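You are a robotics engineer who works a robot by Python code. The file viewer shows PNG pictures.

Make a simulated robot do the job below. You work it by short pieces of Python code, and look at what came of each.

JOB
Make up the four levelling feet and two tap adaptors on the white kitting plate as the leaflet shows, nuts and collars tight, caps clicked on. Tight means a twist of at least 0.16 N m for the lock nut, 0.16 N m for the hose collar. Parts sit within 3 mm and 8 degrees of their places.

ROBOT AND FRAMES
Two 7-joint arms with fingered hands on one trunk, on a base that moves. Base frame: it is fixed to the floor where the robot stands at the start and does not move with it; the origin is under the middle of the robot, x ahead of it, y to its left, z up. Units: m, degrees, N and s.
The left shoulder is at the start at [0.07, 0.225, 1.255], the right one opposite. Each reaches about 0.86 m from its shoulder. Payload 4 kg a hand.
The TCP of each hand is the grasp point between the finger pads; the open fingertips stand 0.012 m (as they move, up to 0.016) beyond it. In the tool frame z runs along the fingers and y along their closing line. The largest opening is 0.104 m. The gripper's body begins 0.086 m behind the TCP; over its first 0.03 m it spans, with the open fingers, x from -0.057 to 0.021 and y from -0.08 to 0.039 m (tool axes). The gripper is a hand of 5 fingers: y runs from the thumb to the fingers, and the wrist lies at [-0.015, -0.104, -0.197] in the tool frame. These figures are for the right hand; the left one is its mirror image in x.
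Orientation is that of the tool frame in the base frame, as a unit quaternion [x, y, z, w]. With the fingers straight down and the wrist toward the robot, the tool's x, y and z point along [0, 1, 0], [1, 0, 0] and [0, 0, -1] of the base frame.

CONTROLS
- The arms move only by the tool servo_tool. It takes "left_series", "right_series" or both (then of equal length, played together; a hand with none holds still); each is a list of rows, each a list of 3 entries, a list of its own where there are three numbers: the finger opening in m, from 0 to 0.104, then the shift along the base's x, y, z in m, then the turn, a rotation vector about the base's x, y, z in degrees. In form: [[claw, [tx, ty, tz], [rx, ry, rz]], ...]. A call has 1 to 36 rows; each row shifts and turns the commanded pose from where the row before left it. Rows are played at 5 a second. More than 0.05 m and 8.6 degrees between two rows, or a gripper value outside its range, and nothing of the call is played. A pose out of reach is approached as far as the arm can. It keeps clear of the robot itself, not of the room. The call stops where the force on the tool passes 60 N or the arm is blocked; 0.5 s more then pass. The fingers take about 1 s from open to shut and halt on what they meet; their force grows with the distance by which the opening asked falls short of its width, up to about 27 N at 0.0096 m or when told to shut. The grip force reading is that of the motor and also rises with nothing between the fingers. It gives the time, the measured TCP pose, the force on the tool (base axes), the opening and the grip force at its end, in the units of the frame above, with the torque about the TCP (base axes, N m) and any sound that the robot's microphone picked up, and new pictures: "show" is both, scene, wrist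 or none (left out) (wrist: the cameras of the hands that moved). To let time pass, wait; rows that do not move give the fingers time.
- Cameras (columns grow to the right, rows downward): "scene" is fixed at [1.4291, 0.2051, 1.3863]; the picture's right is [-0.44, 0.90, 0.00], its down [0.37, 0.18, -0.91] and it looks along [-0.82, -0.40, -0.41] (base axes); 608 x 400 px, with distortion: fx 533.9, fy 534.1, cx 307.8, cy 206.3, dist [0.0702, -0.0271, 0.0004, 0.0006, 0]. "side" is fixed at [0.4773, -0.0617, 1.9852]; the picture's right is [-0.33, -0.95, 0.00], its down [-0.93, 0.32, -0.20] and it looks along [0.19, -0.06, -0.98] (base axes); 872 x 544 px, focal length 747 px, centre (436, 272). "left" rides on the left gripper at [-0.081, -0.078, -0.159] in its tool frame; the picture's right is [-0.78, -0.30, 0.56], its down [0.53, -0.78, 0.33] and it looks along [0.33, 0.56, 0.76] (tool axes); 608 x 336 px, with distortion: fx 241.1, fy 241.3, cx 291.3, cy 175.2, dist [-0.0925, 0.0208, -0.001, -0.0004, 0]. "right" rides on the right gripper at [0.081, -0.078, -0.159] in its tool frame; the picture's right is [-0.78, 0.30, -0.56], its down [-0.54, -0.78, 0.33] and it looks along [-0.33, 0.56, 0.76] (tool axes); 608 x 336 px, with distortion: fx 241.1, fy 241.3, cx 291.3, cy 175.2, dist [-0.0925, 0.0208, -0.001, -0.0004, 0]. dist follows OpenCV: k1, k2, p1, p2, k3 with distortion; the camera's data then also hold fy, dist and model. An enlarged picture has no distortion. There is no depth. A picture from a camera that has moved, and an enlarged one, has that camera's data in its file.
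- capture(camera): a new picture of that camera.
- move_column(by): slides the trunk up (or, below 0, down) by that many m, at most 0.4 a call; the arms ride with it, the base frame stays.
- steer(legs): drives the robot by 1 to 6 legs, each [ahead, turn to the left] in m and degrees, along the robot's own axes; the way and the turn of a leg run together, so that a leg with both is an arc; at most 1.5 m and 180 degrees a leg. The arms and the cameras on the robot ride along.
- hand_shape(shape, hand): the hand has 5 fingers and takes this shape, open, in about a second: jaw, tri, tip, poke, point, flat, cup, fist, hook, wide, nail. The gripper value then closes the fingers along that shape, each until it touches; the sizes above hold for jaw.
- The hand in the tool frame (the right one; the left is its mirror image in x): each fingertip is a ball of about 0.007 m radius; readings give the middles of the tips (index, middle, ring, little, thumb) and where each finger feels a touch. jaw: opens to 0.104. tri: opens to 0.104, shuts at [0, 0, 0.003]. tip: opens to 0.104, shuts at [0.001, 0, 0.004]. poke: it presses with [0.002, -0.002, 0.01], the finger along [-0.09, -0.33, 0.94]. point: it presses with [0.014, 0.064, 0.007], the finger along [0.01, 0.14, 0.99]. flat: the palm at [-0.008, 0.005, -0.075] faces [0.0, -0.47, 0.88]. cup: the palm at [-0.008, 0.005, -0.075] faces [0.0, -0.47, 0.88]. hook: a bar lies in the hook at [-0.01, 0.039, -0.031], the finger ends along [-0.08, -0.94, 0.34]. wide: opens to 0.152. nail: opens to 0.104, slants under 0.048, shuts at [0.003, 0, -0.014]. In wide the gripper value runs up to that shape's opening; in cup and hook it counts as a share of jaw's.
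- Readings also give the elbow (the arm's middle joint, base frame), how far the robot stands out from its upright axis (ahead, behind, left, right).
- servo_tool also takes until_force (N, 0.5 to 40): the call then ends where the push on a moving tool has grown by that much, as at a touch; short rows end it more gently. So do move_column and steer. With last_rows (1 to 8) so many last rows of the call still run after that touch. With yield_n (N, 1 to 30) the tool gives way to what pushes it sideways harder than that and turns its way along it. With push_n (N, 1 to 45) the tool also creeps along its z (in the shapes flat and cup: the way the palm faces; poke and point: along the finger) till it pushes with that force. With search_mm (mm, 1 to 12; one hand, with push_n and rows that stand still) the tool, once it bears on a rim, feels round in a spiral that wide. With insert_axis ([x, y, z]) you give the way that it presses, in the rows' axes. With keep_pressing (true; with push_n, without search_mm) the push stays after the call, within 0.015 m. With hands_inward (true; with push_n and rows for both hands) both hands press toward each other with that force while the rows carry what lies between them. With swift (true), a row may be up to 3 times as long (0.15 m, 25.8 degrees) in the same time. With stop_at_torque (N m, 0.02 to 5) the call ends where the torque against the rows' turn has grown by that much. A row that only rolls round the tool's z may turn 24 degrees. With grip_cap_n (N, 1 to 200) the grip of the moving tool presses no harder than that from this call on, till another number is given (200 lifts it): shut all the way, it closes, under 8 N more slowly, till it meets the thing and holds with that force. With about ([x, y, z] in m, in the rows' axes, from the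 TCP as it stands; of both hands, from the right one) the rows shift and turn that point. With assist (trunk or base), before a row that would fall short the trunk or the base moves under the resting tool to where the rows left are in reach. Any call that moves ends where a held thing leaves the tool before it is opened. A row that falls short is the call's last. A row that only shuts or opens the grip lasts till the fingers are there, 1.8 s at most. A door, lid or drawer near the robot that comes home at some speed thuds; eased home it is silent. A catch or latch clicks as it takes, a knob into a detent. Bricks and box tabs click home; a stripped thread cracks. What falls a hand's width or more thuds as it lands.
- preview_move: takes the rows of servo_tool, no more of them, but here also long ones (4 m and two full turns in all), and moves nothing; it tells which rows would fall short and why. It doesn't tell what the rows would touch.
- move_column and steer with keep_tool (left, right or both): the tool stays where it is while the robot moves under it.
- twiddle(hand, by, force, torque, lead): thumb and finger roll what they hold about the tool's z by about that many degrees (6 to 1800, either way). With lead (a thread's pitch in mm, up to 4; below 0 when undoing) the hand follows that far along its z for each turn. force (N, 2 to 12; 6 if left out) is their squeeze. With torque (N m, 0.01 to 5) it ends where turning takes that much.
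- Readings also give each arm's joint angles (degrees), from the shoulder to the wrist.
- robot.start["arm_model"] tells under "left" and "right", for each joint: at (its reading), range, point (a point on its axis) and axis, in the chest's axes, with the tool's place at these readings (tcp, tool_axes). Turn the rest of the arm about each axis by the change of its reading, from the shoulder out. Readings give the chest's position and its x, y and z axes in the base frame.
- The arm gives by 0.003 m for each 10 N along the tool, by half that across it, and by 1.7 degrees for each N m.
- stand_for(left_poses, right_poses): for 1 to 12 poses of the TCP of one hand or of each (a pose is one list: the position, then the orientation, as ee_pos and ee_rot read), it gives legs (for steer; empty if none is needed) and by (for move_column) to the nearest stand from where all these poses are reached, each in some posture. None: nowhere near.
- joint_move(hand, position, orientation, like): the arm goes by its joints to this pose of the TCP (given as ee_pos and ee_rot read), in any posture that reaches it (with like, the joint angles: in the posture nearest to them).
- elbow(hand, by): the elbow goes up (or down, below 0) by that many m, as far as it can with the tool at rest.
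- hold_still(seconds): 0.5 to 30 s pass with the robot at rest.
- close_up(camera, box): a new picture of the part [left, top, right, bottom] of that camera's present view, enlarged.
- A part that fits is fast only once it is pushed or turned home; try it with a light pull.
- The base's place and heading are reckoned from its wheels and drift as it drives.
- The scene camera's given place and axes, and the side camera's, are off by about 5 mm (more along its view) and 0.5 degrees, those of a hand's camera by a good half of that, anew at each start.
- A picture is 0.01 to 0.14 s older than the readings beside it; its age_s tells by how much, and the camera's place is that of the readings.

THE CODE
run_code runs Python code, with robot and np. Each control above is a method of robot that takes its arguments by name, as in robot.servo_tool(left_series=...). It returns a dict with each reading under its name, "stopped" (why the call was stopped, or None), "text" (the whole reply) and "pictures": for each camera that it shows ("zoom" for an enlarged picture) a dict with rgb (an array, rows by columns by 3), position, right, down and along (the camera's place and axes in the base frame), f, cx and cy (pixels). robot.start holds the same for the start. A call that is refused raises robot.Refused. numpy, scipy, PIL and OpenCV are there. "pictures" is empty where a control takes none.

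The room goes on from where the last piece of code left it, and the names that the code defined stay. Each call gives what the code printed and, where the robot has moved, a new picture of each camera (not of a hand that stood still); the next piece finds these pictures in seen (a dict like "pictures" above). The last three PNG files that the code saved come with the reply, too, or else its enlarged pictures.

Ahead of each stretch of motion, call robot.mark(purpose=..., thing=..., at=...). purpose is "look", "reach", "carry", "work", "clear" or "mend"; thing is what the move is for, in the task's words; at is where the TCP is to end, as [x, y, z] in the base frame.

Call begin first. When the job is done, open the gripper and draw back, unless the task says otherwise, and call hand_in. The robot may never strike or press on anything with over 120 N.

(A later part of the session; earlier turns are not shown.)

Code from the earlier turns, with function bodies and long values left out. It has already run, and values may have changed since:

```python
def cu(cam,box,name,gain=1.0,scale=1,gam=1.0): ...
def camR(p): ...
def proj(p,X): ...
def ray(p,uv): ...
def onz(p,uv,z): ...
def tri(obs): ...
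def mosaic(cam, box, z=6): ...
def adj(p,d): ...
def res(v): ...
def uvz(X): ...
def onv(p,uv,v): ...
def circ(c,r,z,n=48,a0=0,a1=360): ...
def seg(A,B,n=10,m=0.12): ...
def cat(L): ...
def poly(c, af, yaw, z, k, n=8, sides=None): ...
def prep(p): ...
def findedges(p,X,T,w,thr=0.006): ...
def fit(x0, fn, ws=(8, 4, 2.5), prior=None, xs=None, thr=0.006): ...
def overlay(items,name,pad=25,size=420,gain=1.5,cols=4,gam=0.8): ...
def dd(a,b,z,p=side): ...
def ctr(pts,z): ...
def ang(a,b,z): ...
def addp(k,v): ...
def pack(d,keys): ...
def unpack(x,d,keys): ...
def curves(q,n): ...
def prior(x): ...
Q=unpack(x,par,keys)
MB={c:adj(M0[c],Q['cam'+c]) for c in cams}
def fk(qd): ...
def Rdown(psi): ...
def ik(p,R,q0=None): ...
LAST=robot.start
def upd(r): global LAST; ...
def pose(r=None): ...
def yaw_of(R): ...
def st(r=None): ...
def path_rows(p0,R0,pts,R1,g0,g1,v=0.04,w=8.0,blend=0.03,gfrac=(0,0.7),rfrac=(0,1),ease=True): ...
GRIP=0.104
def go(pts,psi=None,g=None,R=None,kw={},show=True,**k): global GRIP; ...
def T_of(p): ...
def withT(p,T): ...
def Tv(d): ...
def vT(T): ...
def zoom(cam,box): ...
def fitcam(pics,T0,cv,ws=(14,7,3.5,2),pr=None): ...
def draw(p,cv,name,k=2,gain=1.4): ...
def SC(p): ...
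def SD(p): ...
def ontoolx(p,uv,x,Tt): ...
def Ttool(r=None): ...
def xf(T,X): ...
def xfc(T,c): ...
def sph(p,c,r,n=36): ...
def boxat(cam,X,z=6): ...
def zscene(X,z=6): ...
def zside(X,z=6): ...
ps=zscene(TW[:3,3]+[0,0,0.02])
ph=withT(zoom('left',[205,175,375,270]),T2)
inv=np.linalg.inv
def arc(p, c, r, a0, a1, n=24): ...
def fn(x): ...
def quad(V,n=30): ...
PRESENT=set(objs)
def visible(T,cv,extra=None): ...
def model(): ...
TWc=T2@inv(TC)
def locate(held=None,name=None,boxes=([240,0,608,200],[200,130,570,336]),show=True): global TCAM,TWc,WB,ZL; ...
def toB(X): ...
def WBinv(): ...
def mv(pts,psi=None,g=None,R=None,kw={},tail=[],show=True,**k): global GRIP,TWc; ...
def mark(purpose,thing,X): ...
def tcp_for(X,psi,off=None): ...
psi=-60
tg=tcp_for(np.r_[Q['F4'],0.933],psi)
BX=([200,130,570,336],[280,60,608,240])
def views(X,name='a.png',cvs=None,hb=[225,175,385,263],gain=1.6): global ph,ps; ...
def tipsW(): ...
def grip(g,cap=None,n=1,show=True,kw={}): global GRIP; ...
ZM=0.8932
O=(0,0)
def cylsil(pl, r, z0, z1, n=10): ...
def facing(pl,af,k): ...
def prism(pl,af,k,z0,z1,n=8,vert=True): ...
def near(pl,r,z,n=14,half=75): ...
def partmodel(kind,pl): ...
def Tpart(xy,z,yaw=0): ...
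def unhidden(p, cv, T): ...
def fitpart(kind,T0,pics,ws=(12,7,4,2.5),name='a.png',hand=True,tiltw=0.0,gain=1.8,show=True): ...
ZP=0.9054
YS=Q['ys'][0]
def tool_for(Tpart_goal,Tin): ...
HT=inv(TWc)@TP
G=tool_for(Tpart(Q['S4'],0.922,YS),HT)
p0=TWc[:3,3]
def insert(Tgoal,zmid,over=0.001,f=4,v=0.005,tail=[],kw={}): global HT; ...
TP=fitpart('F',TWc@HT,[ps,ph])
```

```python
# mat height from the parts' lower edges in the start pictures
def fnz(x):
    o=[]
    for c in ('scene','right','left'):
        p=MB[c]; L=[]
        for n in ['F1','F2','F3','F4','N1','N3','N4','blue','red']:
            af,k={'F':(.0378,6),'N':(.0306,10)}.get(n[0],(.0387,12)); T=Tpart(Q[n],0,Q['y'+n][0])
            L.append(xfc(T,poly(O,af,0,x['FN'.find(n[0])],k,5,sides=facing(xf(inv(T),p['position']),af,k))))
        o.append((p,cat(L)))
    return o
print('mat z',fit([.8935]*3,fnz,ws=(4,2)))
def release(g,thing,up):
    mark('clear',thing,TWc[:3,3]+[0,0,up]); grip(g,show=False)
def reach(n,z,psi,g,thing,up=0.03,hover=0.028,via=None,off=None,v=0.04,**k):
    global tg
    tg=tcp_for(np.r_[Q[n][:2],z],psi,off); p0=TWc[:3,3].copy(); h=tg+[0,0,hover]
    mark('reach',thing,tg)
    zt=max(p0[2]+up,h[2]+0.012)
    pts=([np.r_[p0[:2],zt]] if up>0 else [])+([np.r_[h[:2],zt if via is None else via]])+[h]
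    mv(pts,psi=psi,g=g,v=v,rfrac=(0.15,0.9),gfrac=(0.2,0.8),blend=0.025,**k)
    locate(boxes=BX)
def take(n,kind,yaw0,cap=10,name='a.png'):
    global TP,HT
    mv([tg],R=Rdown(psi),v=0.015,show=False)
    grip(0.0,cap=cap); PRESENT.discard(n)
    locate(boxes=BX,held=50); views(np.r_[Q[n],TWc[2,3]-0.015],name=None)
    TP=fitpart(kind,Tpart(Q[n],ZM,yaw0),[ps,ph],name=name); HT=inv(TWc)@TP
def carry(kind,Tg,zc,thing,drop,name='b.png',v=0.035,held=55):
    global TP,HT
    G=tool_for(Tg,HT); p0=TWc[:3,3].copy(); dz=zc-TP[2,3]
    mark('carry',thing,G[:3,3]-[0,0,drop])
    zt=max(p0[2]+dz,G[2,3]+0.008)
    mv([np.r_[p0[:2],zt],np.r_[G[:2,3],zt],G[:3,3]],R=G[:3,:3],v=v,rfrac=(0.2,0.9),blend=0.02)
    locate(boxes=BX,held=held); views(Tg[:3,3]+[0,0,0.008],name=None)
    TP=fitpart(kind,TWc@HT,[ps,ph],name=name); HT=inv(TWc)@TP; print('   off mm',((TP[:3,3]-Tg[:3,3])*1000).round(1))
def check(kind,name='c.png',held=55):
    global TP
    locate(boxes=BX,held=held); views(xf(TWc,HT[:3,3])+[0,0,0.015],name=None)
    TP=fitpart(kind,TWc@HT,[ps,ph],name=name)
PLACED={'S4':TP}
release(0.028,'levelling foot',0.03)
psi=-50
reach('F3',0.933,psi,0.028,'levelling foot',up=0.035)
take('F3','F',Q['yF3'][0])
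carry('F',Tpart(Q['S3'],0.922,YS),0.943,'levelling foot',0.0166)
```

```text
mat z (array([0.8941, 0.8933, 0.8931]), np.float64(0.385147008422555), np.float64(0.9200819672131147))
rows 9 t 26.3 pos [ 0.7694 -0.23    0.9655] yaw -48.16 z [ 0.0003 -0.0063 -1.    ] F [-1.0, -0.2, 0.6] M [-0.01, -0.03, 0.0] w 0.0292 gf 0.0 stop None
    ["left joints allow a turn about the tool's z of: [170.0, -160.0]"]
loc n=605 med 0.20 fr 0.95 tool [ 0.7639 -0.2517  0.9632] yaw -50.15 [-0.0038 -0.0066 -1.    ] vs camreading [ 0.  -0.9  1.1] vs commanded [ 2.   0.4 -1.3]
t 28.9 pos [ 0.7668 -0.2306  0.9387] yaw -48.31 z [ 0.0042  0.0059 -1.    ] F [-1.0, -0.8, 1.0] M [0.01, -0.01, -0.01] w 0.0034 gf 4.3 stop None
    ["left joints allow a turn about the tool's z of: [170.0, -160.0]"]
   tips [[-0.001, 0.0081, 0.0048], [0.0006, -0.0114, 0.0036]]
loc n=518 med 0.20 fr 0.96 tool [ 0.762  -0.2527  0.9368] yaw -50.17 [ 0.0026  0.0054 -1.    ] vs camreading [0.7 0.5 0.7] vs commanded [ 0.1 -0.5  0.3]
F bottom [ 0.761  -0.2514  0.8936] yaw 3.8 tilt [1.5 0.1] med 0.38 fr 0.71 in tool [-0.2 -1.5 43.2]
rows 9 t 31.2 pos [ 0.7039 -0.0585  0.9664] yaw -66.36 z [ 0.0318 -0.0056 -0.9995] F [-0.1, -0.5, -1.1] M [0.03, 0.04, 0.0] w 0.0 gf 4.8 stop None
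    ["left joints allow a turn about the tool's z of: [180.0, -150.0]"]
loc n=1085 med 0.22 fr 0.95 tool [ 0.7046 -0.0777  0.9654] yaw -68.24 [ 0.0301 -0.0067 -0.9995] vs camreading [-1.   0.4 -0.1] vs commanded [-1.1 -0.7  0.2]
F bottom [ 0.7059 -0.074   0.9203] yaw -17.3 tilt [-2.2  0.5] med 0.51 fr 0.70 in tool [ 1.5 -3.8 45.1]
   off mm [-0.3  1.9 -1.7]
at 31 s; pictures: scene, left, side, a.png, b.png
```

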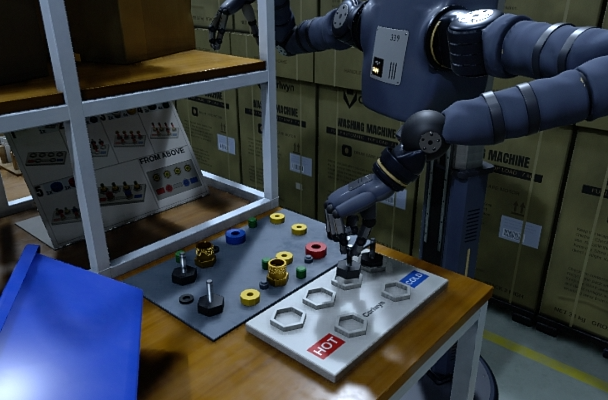

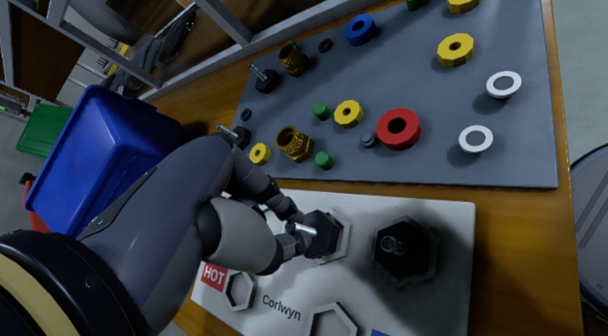

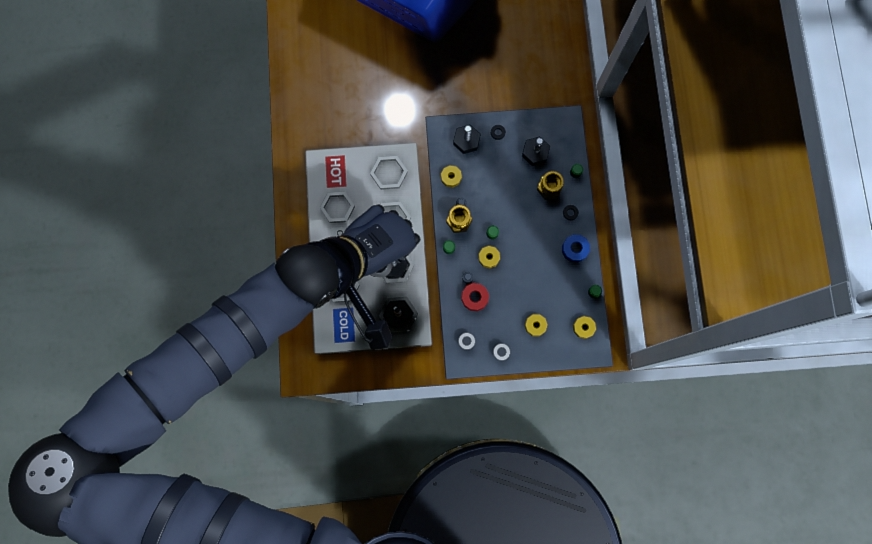

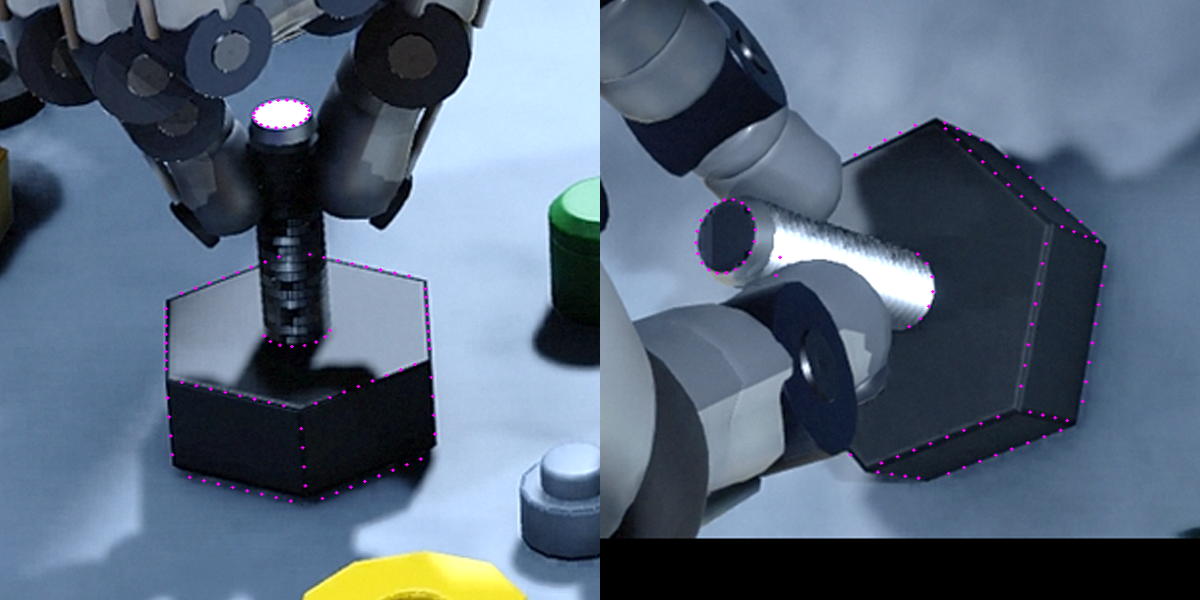

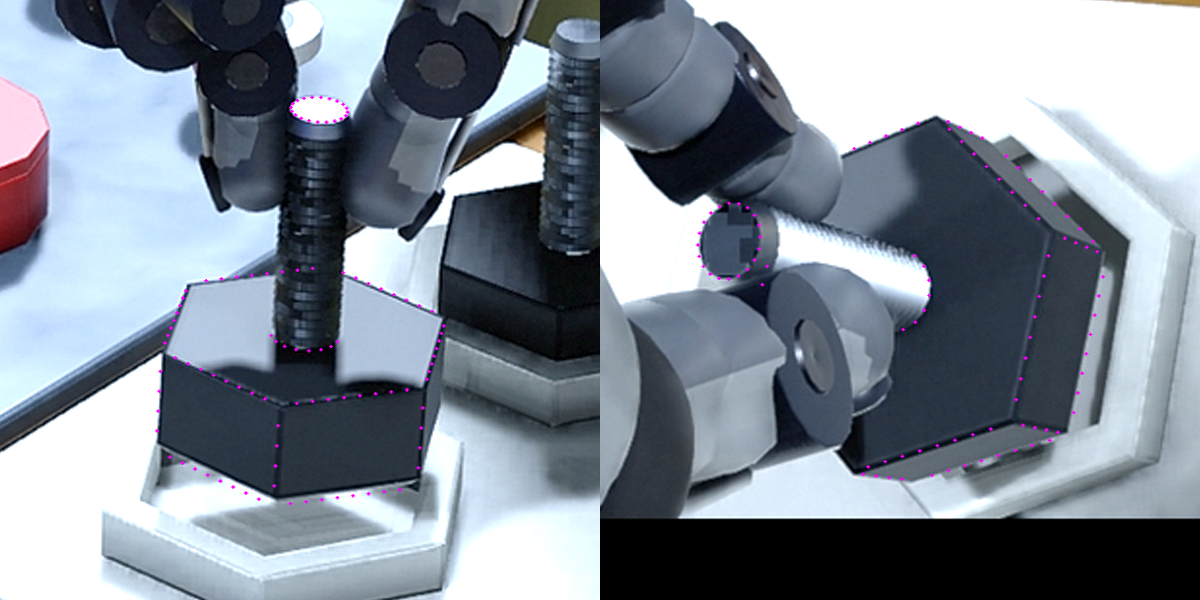

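```python
_pm=partmodel
def partmodel(kind,pl):
    if kind=='F': return cat([prism(pl,.0378,6,0.0008,.0161),circ(O,.004,.052,20),near(pl,.0049,.0161,8)])
    return _pm(kind,pl)
print(LAST['text'])
TP=fitpart('F',TP,[ps,ph],name=None)
insert(Tpart(Q['S3'],ZP,YS),0.917,over=0.002)
check('F'); print(Q['S3'],LAST['left_fingertips'])
```

```text
clock: 31.2
left_ee_pos: [0.7039, -0.0585, 0.9664]
left_ee_rot: [0.979, 0.205, 0.015, 0.006]
left_ft_force: [-0.1, -0.5, -1.1]
left_moment: [0.03, 0.04, 0.0]
left_grip_width: 0.0
left_finger_force: 4.8
left_shape: tip
left_fingertips: [[-0.0029, 0.0046, 0.0047], [0.0076, -0.003, -0.0565], [0.0241, -0.0063, -0.0635], [0.036, -0.0068, -0.0691], [0.0002, -0.0144, 0.0046]]
left_touch: [[0.0001, -0.001, 0.0043], -, -, -, [0.0006, -0.0085, 0.0037]]
left_joint angles: [72.8, 94.1, -90.6, 121.3, 81.0, -35.4, -2.2]
left_elbow: [0.5112, 0.3169, 1.251]
right_ee_pos: [0.217, -0.5983, 1.204]
right_ee_rot: [0.898, 0.439, 0.001, -0.021]
right_ft_force: [0.4, -0.2, 0.9]
right_moment: [-0.02, -0.02, 0.02]
right_grip_width: 0.1037
right_finger_force: 0.0
right_shape: jaw
right_fingertips: [[0.0065, 0.0582, 0.003], [-0.0112, 0.0592, 0.0028], [-0.0283, 0.0596, -0.0002], [-0.0429, 0.0571, -0.0191], [0.0, -0.0588, 0.0031]]
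right_joint angles: [23.7, 73.6, 25.5, 136.2, -92.4, 110.3, -137.6]
right_elbow: [-0.0931, -0.6034, 1.1799]
left joints allow a turn about the tool's z of: [180.0, -150.0]
trunk travel left (down, up): [-0.747, 0.193]
robot x, y, heading: [0.1318, -0.0918, -35.8]
stands out: [0.492, 0.269, 0.62, 0.621]
chest position: [0.1446, -0.1054, 1.2534]
chest axes: [[0.8074, -0.5898, -0.0143], [0.5898, 0.8075, 0.0004], [0.0113, -0.0088, 0.9999]]
F bottom [ 0.7059 -0.074   0.9203] yaw -17.0 tilt [-2.2  0.5] med 0.49 fr 0.76 in tool [ 1.4 -3.8 45.1]
rows 4 t 32.7 pos [ 0.7073 -0.0587  0.9561] yaw -64.35 z [-0.0102 -0.0003 -0.9999] F [0.5, 0.0, -1.4] M [0.01, 0.01, 0.02] w 0.0011 gf 6.5 stop stopped in row 4 (left hand): the force on the tool changed by as much as was asked; the commanded pose now lies on the row's line, as far along as the tool got
    ["left joints allow a turn about the tool's z of: [180.0, -150.0]", "stopped in row 4 (left hand): the force on the tool changed by as much as was asked; the commanded pose now lies on the row's line, as far along as the tool got"]
loc n=1076 med 0.21 fr 0.93 tool [ 0.7065 -0.0792  0.9545] yaw -66.04 [-0.0115  0.0016 -0.9999] vs camreading [ 0.4  1.1 -0.7] vs commanded [-1.4 -1.1 -0.6]
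F bottom [ 0.7045 -0.0746  0.9113] yaw -7.6 tilt [ 3.9 -4.2] med 0.53 fr 0.75 in tool [ 0.4 -4.8 43.2]
[ 0.7062 -0.0759] [[-0.0002, 0.0068, 0.0042], [0.0084, -0.0032, -0.058], [0.0249, -0.0056, -0.0651], [0.037, -0.0051, -0.0701], [-0.0012, -0.0109, 0.0031]]
at 33 s; pictures: scene, left, side, c.png
```

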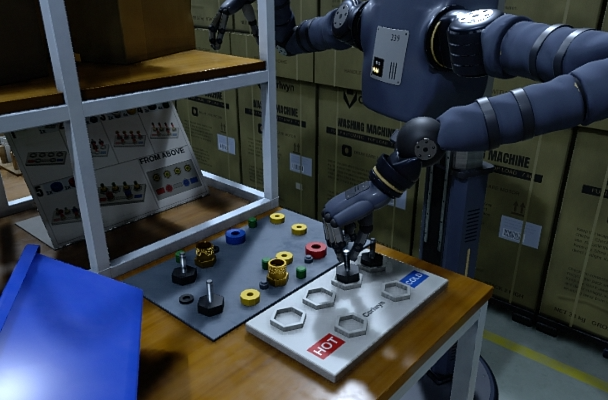

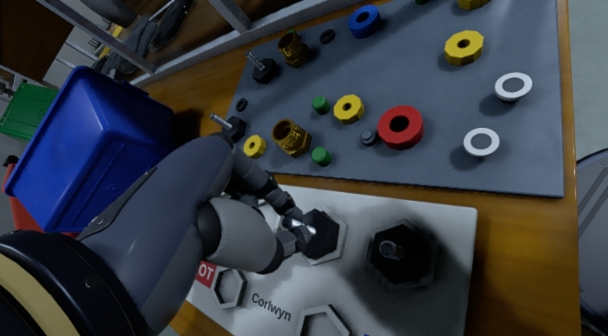

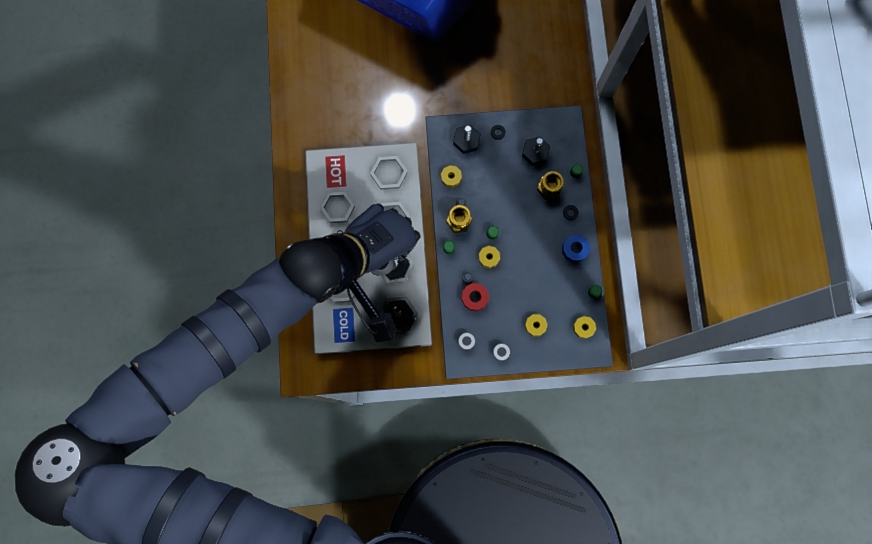

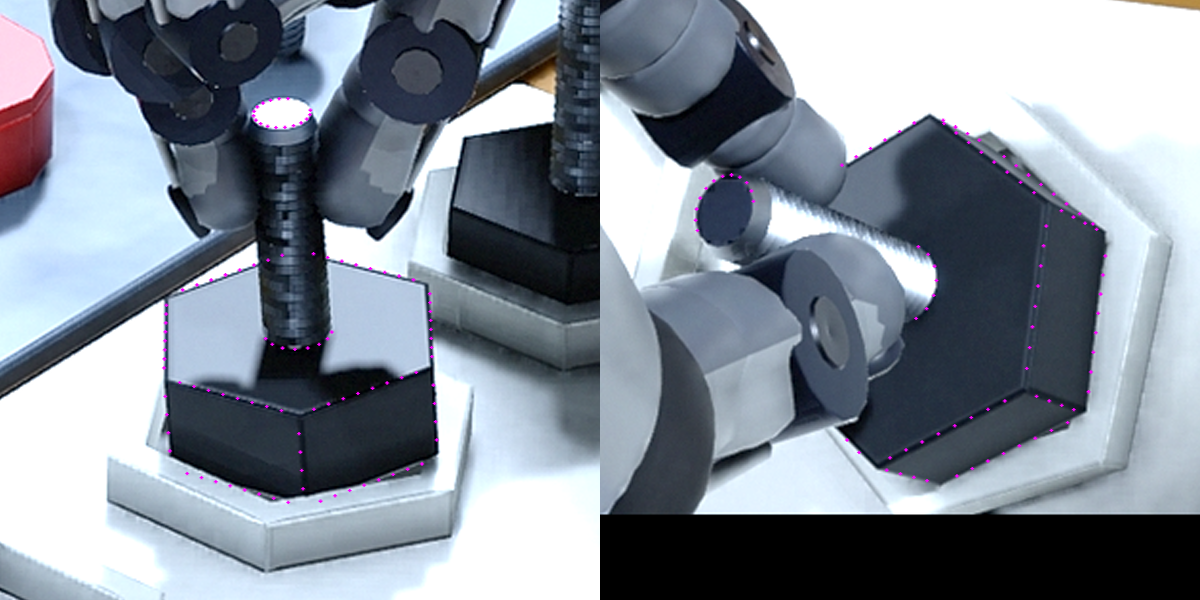

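```python
HT=inv(TWc)@TP
G=tool_for(Tpart(Q['S3'],0.9155,YS),HT)
mark('mend','levelling foot',G[:3,3])
mv([G[:3,3]],R=G[:3,:3],v=0.003,w=4,ease=False)
check('F'); print(Q['S3'],LAST['left_fingertips'],LAST.get('left_touch'))
```

```text
rows 3 t 33.7 pos [ 0.7055 -0.0566  0.9597] yaw -71.04 z [ 0.0503 -0.0706 -0.9962] F [-0.4, -0.5, -1.1] M [0.03, 0.0, 0.01] w 0.0021 gf 4.6 stop None
    ["left joints allow a turn about the tool's z of: [180.0, 0.0]"]
loc n=1107 med 0.25 fr 0.94 tool [ 0.7053 -0.0766  0.9584] yaw -72.99 [ 0.0488 -0.0713 -0.9963] vs camreading [-0.3 -0.4 -0.6] vs commanded [ 0.1  0.6 -0.6]
F bottom [ 0.7067 -0.0757  0.9151] yaw -16.1 tilt [-0.2  0.6] med 0.52 fr 0.72 in tool [ 0.5 -4.  43.1]
[ 0.7062 -0.0759] [[-0.001, 0.0085, 0.005], [0.0081, -0.0035, -0.0572], [0.025, -0.0044, -0.0653], [0.0374, -0.0055, -0.069], [-0.0012, -0.0109, 0.0031]] [[-0.0005, 0.0026, 0.0037], None, None, None, [0.0006, -0.0064, 0.0035]]
at 34 s; pictures: scene, left, side, c.png
```

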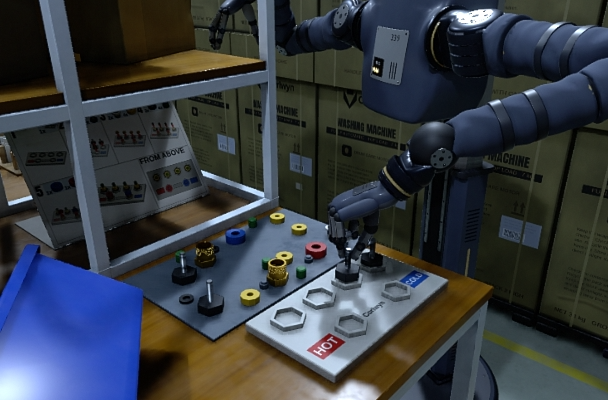

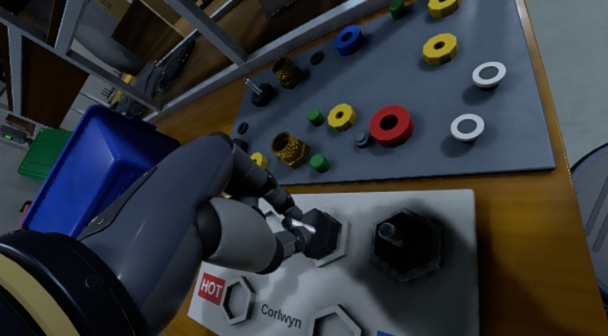

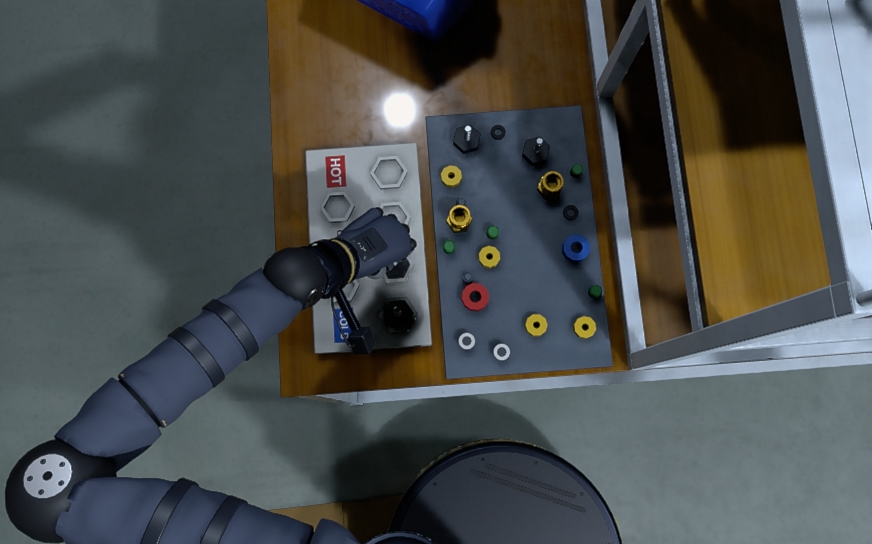

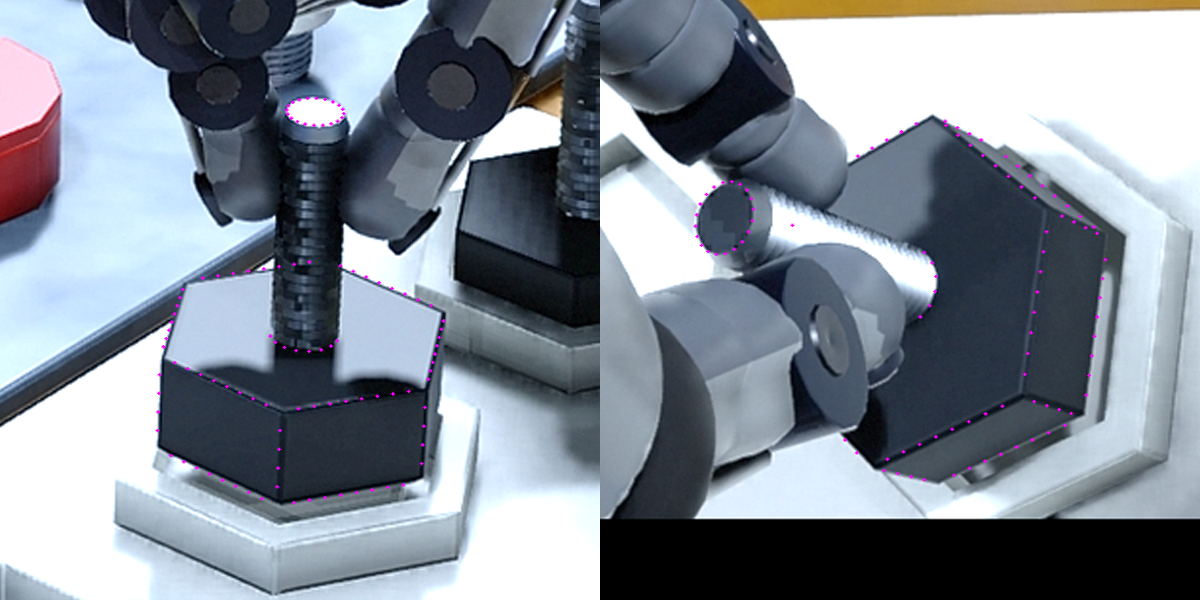

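```python
mark('carry','levelling foot',TWc[:3,3]-[0,0,0.0097])
insert(Tpart(Q['S3'],ZP,YS),0.9145,over=0.002,v=0.004)
check('F'); print(Q['S3'],LAST['left_fingertips'],LAST.get('left_touch'))
```

```text
rows 3 t 34.8 pos [ 0.7051 -0.0574  0.9488] yaw -69.89 z [ 0.0523 -0.0658 -0.9965] F [0.4, -1.2, 2.4] M [-0.02, 0.02, -0.03] w 0.0022 gf 4.4 stop None
    ["left joints allow a turn about the tool's z of: [180.0, 0.0]"]
loc n=1049 med 0.28 fr 0.93 tool [ 0.7047 -0.0776  0.9479] yaw -71.77 [ 0.0481 -0.0687 -0.9965] vs camreading [-0.6 -0.2  0.9] vs commanded [-0.2 -0.2  0.4]
F bottom [ 0.7064 -0.0763  0.9051] yaw -13.9 tilt [-0.3  0. ] med 0.45 fr 0.76 in tool [ 0.9 -4.1 42.6]
[ 0.7062 -0.0759] [[-0.001, 0.0085, 0.005], [0.0081, -0.0035, -0.0572], [0.025, -0.0044, -0.0653], [0.0374, -0.0055, -0.069], [-0.001, -0.0113, 0.003]] [[0.0005, 0.003, 0.0039], None, None, None, [0.0012, -0.0056, 0.0024]]
at 35 s; pictures: scene, left, side, c.png
```

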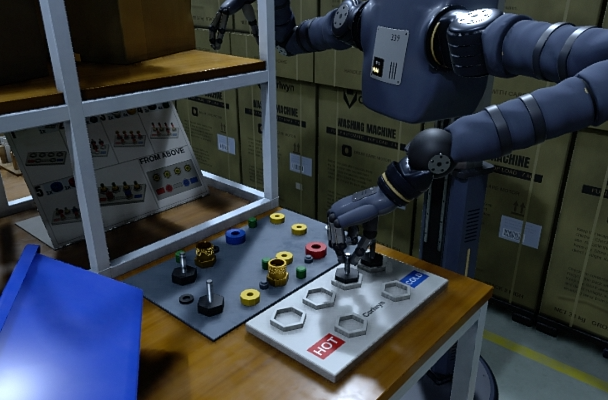

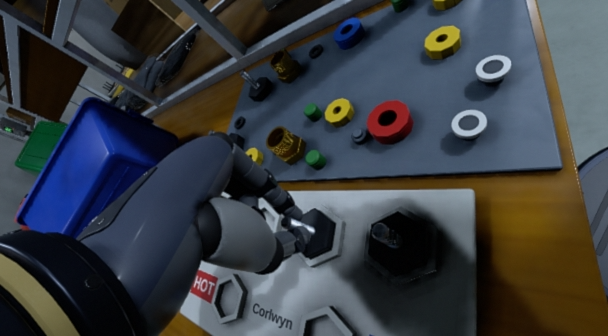

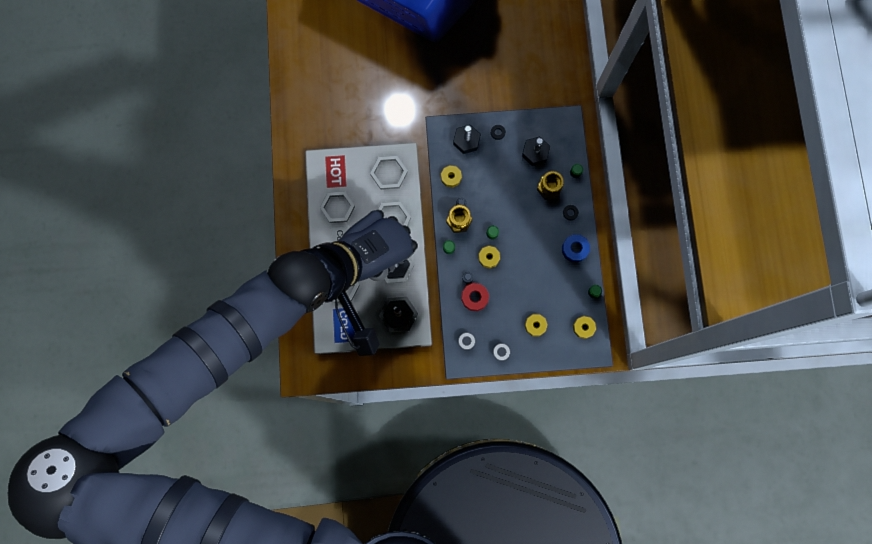

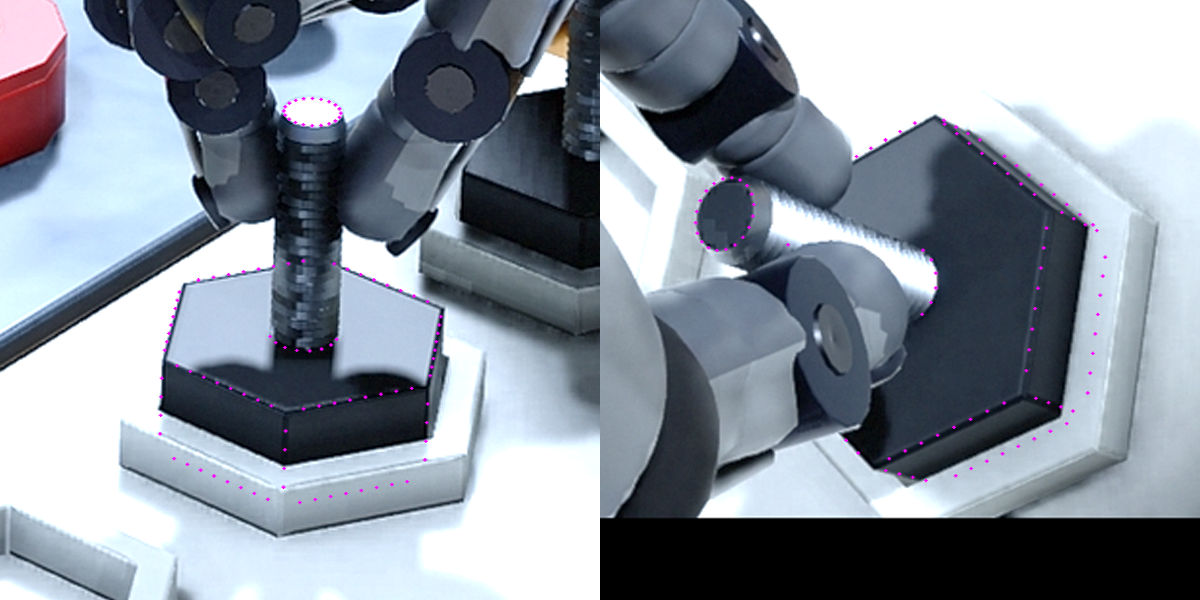

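```python
def partmodel(kind,pl):
    if kind=='F': return cat([prism(pl,.0378,6,0.0005,.0157),circ(O,.004,.052,20),near(pl,.0049,.0157,8)])
    return _pm(kind,pl)
PLACED['S3']=TP
release(0.028,'levelling foot',0.03)
psi=-50
reach('F2',0.933,psi,0.024,'levelling foot',up=0.035)
take('F2','F',Q['yF2'][0]-60,cap=7.5)
print(LAST['left_fingertips'],LAST.get('left_touch'))
```

```text
rows 10 t 38.8 pos [ 0.8171 -0.3106  0.9648] yaw -48.16 z [-0.0047  0.0068 -1.    ] F [-0.2, -0.4, 0.3] M [-0.01, -0.01, -0.03] w 0.0254 gf 0.2 stop None
    ["left joints allow a turn about the tool's z of: [70.0, -110.0]"]
loc n=364 med 0.28 fr 0.91 tool [ 0.8089 -0.3356  0.963 ] yaw -50.10 [-0.0082  0.0103 -0.9999] vs camreading [ 1.4 -1.3 -0.7] vs commanded [ 1.7 -0.1 -1.5]
t 41.4 pos [ 0.8144 -0.3115  0.9377] yaw -47.91 z [ 0.0014 -0.0037 -1.    ] F [-0.2, -0.9, -0.1] M [-0.01, 0.02, 0.02] w 0.0072 gf 7.0 stop None
    ["left joints allow a turn about the tool's z of: [70.0, -110.0]"]
   tips [[-0.0011, 0.0079, 0.0036], [-0.0002, -0.0104, 0.003]]
loc n=294 med 0.23 fr 0.92 tool [ 0.8068 -0.3349  0.9363] yaw -49.79 [ 0.0015 -0.0059 -1.    ] vs camreading [-0.1 -0.6  0.3] vs commanded [-0.4  0.5 -0.2]
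F bottom [ 0.8058 -0.3347  0.8937] yaw -7.4 tilt [ 0.3 -0.1] med 0.69 fr 0.64 in tool [-0.5 -1.  42.6]
[[-0.0011, 0.0079, 0.0036], [0.0087, -0.0037, -0.0519], [0.0249, -0.0077, -0.0588], [0.0362, -0.0075, -0.0658], [-0.0002, -0.0104, 0.003]] [[-0.0003, 0.004, 0.0041], None, None, None, [-0.0001, -0.0053, 0.0025]]
at 41 s; pictures: scene, left, side, a.png
```

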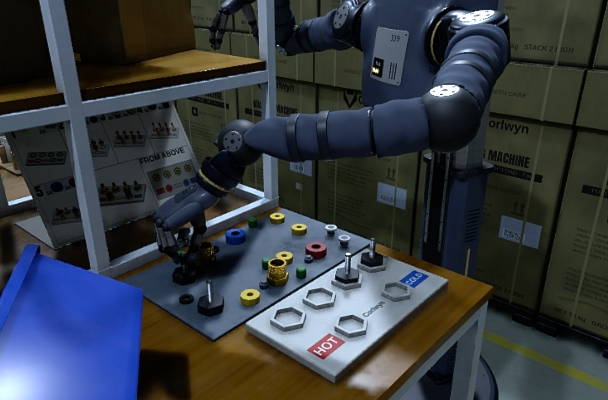

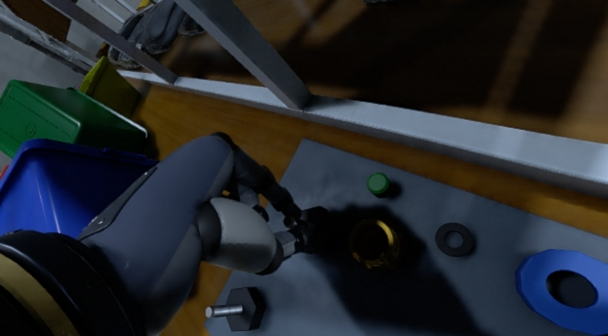

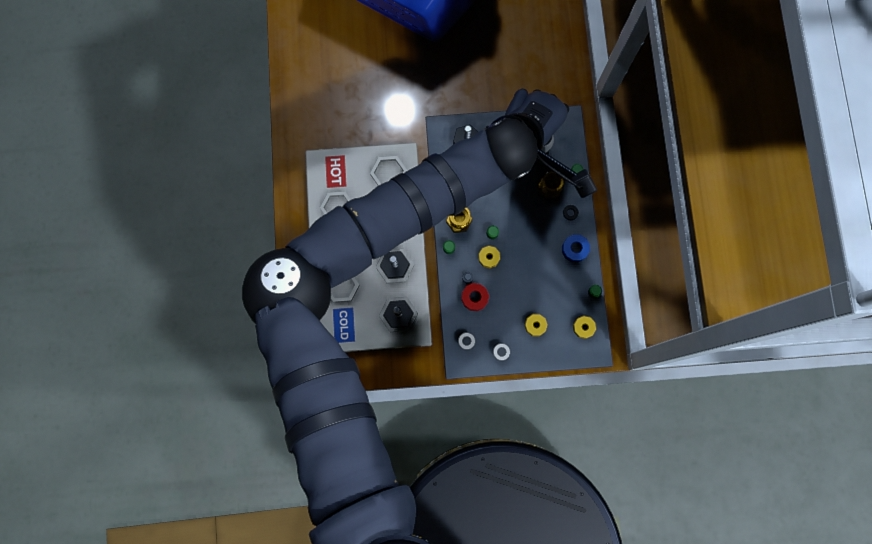

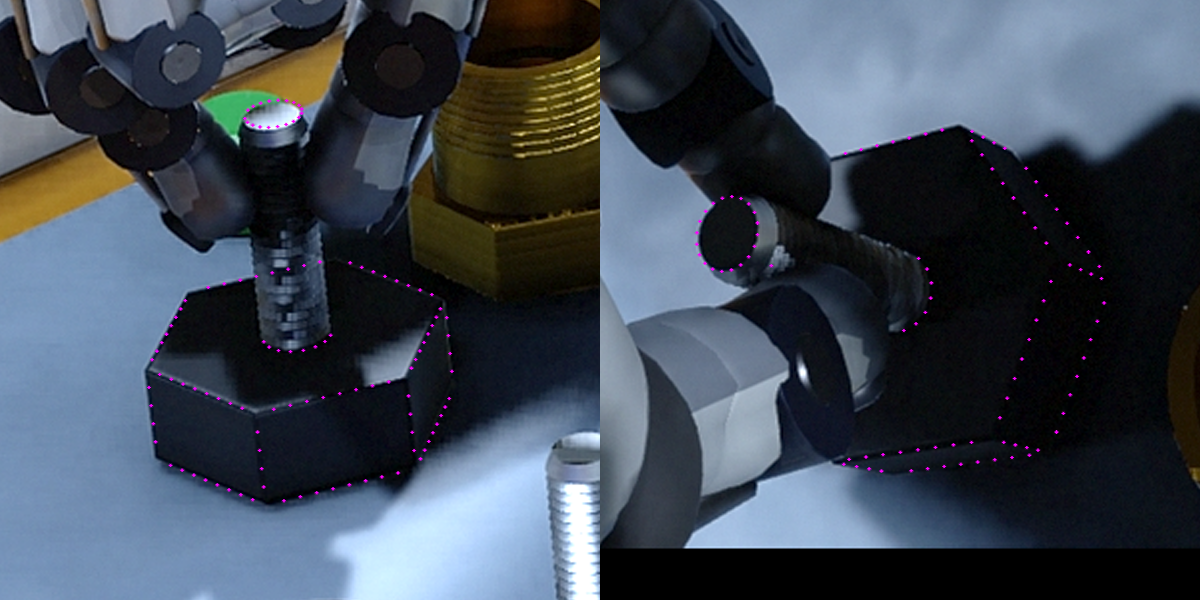

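```python
PIN=np.array([-0.0005,-0.0007,0.0035])
carry('F',Tpart(Q['S2'],0.920,YS),0.942,'levelling foot',0.0146)
print(LAST['left_fingertips'],LAST.get('left_touch'))
def ready(Tg,tol=0.0035):
    return np.linalg.norm((TP[:3,3]-Tg[:3,3])[:2])<tol and abs(TP[2,2])>np.cos(np.radians(4)) and LAST['left_finger_force']>4
if ready(Tpart(Q['S2'],ZP,YS)):
    insert(Tpart(Q['S2'],ZP,YS),0.916,over=0.002,v=0.004)
    check('F'); print(Q['S2'])
```

```text
rows 10 t 44.0 pos [ 0.7754 -0.0732  0.9636] yaw -55.09 z [ 0.0075 -0.0039 -1.    ] F [0.1, -0.6, -0.8] M [0.01, -0.01, 0.01] w 0.0073 gf 7.1 stop None
    ["left joints allow a turn about the tool's z of: [170.0, -160.0]"]
loc n=903 med 0.20 fr 0.95 tool [ 0.7756 -0.0945  0.9626] yaw -56.83 [ 0.0073 -0.0039 -1.    ] vs camreading [-0.4  1.   0.6] vs commanded [-1.1 -0.  -0.1]
F bottom [ 0.775  -0.0938  0.9198] yaw -12.9 tilt [ 0.1 -0.6] med 0.56 fr 0.68 in tool [-0.3 -1.3 42.8]
   off mm [-1.   0.4 -0.2]
[[-0.0011, 0.0079, 0.0036], [0.0077, -0.0022, -0.058], [0.025, -0.0048, -0.0649], [0.0366, -0.0061, -0.0712], [-0.0002, -0.0104, 0.003]] [[-0.0012, 0.0037, 0.0038], None, None, None, [-0.0002, -0.0053, 0.0031]]
rows 5 t 45.4 pos [ 0.7778 -0.0732  0.9511] yaw -56.87 z [ 0.0172 -0.0158 -0.9997] F [0.1, 0.1, 2.2] M [-0.05, 0.04, -0.04] w 0.0072 gf 7.2 stop None
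    ["left joints allow a turn about the tool's z of: [170.0, -160.0]"]
loc n=897 med 0.20 fr 0.93 tool [ 0.7767 -0.0947  0.948 ] yaw -58.71 [ 0.0128 -0.0169 -0.9998] vs camreading [-0.4 -0.  -0.1] vs commanded [-1.3 -0.1 -2. ]
F bottom [ 0.7764 -0.0945  0.9055] yaw -15.0 tilt [-0.2 -0.1] med 0.63 fr 0.62 in tool [-0.2 -1.2 42.5]
[ 0.776  -0.0942]
at 45 s; pictures: scene, left, side, b.png, c.png
```

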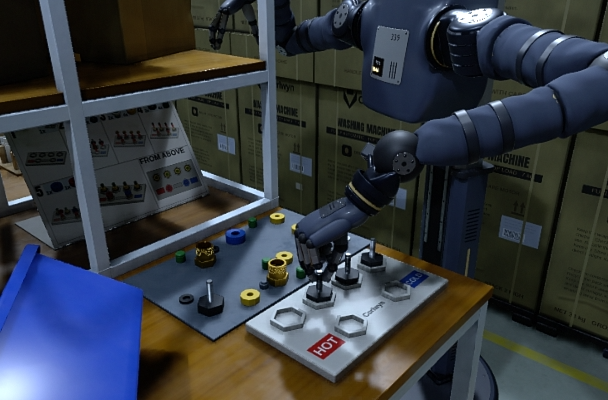

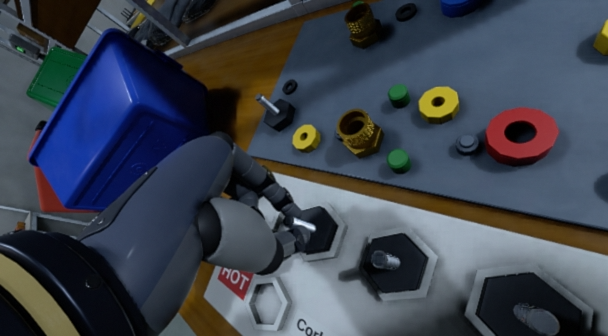

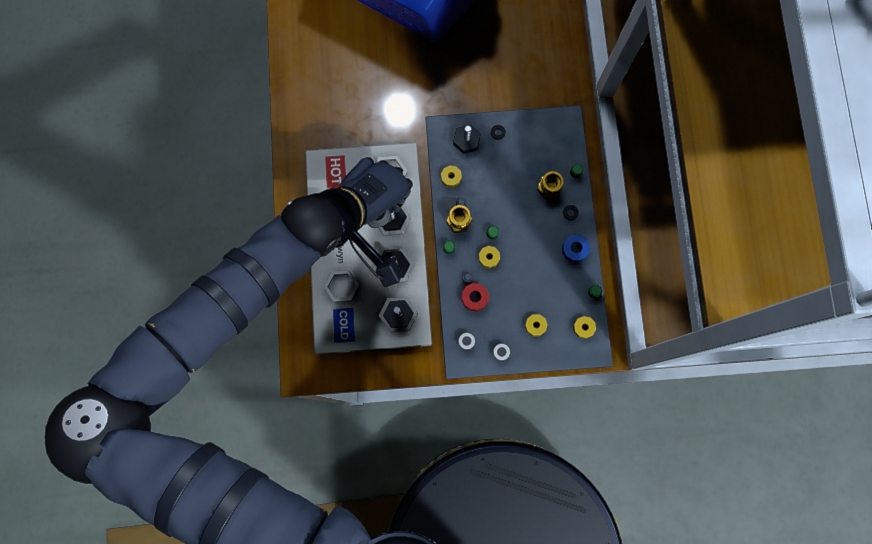

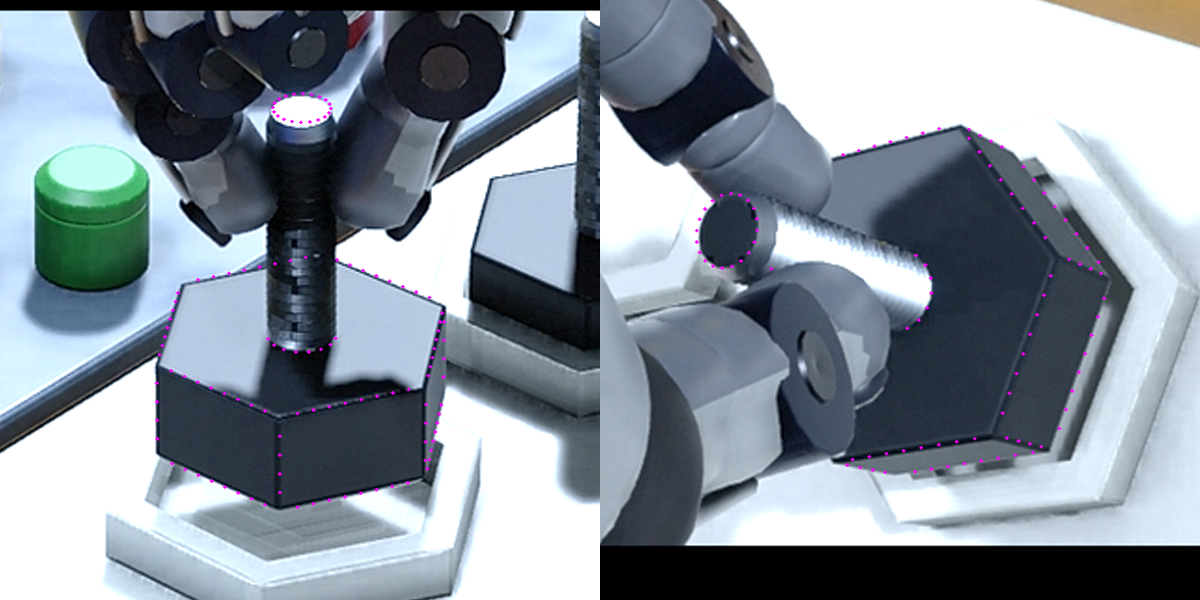

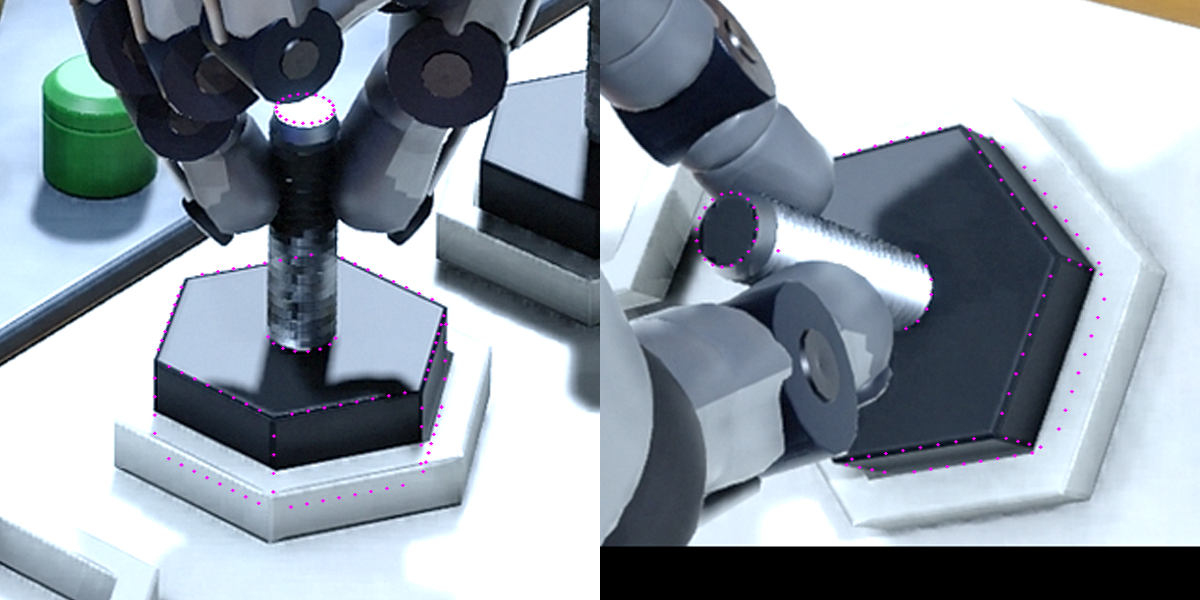

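```python
PLACED['S2']=TP
release(0.026,'levelling foot',0.03)
psi=-50
reach('F1',0.933,psi,0.024,'levelling foot',up=0.033)
take('F1','F',Q['yF1'][0],cap=7.5)
if 6<LAST['left_finger_force']<9 and LAST['left_grip_width']>0.005:
    carry('F',Tpart(Q['S1'],0.920,YS),0.925,'levelling foot',0.0146)
    if ready(Tpart(Q['S1'],ZP,YS)):
        insert(Tpart(Q['S1'],ZP,YS),0.916,over=0.002,v=0.004)
        check('F'); print(Q['S1'])
```

```text
rows 7 t 48.9 pos [ 0.867  -0.2178  0.9637] yaw -48.16 z [-0.0019 -0.0007 -1.    ] F [-0.2, -0.2, 0.7] M [0.01, 0.04, -0.01] w 0.0249 gf 0.2 stop None
    ["left joints allow a turn about the tool's z of: [70.0, -130.0]"]
loc n=402 med 0.28 fr 0.90 tool [ 0.862  -0.2429  0.9622] yaw -50.08 [-0.0036  0.0009 -1.    ] vs camreading [ 0.5 -1.8 -1.2] vs commanded [ 1.4 -0.1 -2.3]
t 51.3 pos [ 0.8644 -0.2169  0.9378] yaw -48.16 z [-0.0019 -0.0007 -1.    ] F [0.2, 0.0, -0.5] M [0.02, -0.04, 0.01] w 0.0061 gf 7.8 stop None
    ["left joints allow a turn about the tool's z of: [60.0, -130.0]"]
   tips [[-0.0009, 0.0075, 0.0039], [0.0001, -0.0106, 0.0032]]
loc n=304 med 0.22 fr 0.95 tool [ 0.8599 -0.2426  0.9364] yaw -50.13 [-0.0021 -0.0014 -1.    ] vs camreading [0.9 0.6 1.7] vs commanded [-0.7  0.2 -0.1]
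F bottom [ 0.8592 -0.242   0.8933] yaw -8.7 tilt [ 0.1 -0.4] med 0.51 fr 0.69 in tool [-0.  -0.9 43. ]
rows 6 t 53.1 pos [ 0.8472 -0.0888  0.9645] yaw -54.00 z [ 0.0037 -0.0114 -0.9999] F [0.0, 0.1, 0.0] M [0.0, 0.0, 0.01] w 0.0047 gf 6.9 stop None
    ["left joints allow a turn about the tool's z of: [100.0, -190.0]"]
loc n=704 med 0.20 fr 0.91 tool [ 0.8461 -0.113   0.9634] yaw -55.91 [ 0.002  -0.0115 -0.9999] vs camreading [-2.1  0.4 -0.5] vs commanded [-0.2 -0.   0.4]
F bottom [ 0.8452 -0.1128  0.9203] yaw -12.6 tilt [ 0.4 -0.1] med 0.56 fr 0.71 in tool [-0.4 -1.1 43.1]
   off mm [-0.5 -0.2  0.3]
rows 5 t 54.4 pos [ 0.8467 -0.088   0.9494] yaw -56.39 z [ 0.0085 -0.0142 -0.9999] F [-0.3, 0.6, 1.3] M [-0.02, 0.06, -0.01] w 0.0055 gf 7.9 stop None
    ["left joints allow a turn about the tool's z of: [90.0, -200.0]"]
loc n=627 med 0.21 fr 0.92 tool [ 0.8459 -0.1126  0.9481] yaw -58.31 [ 0.0078 -0.0134 -0.9999] vs camreading [ 0.5  2.  -1.1] vs commanded [ 0.3 -0.4 -0.2]
F bottom [ 0.8451 -0.1128  0.9052] yaw -14.2 tilt [0.2 0.2] med 0.64 fr 0.60 in tool [-0.8 -0.9 42.9]
[ 0.8458 -0.1126]
at 54 s; pictures: scene, left, side, a.png, b.png, c.png
```

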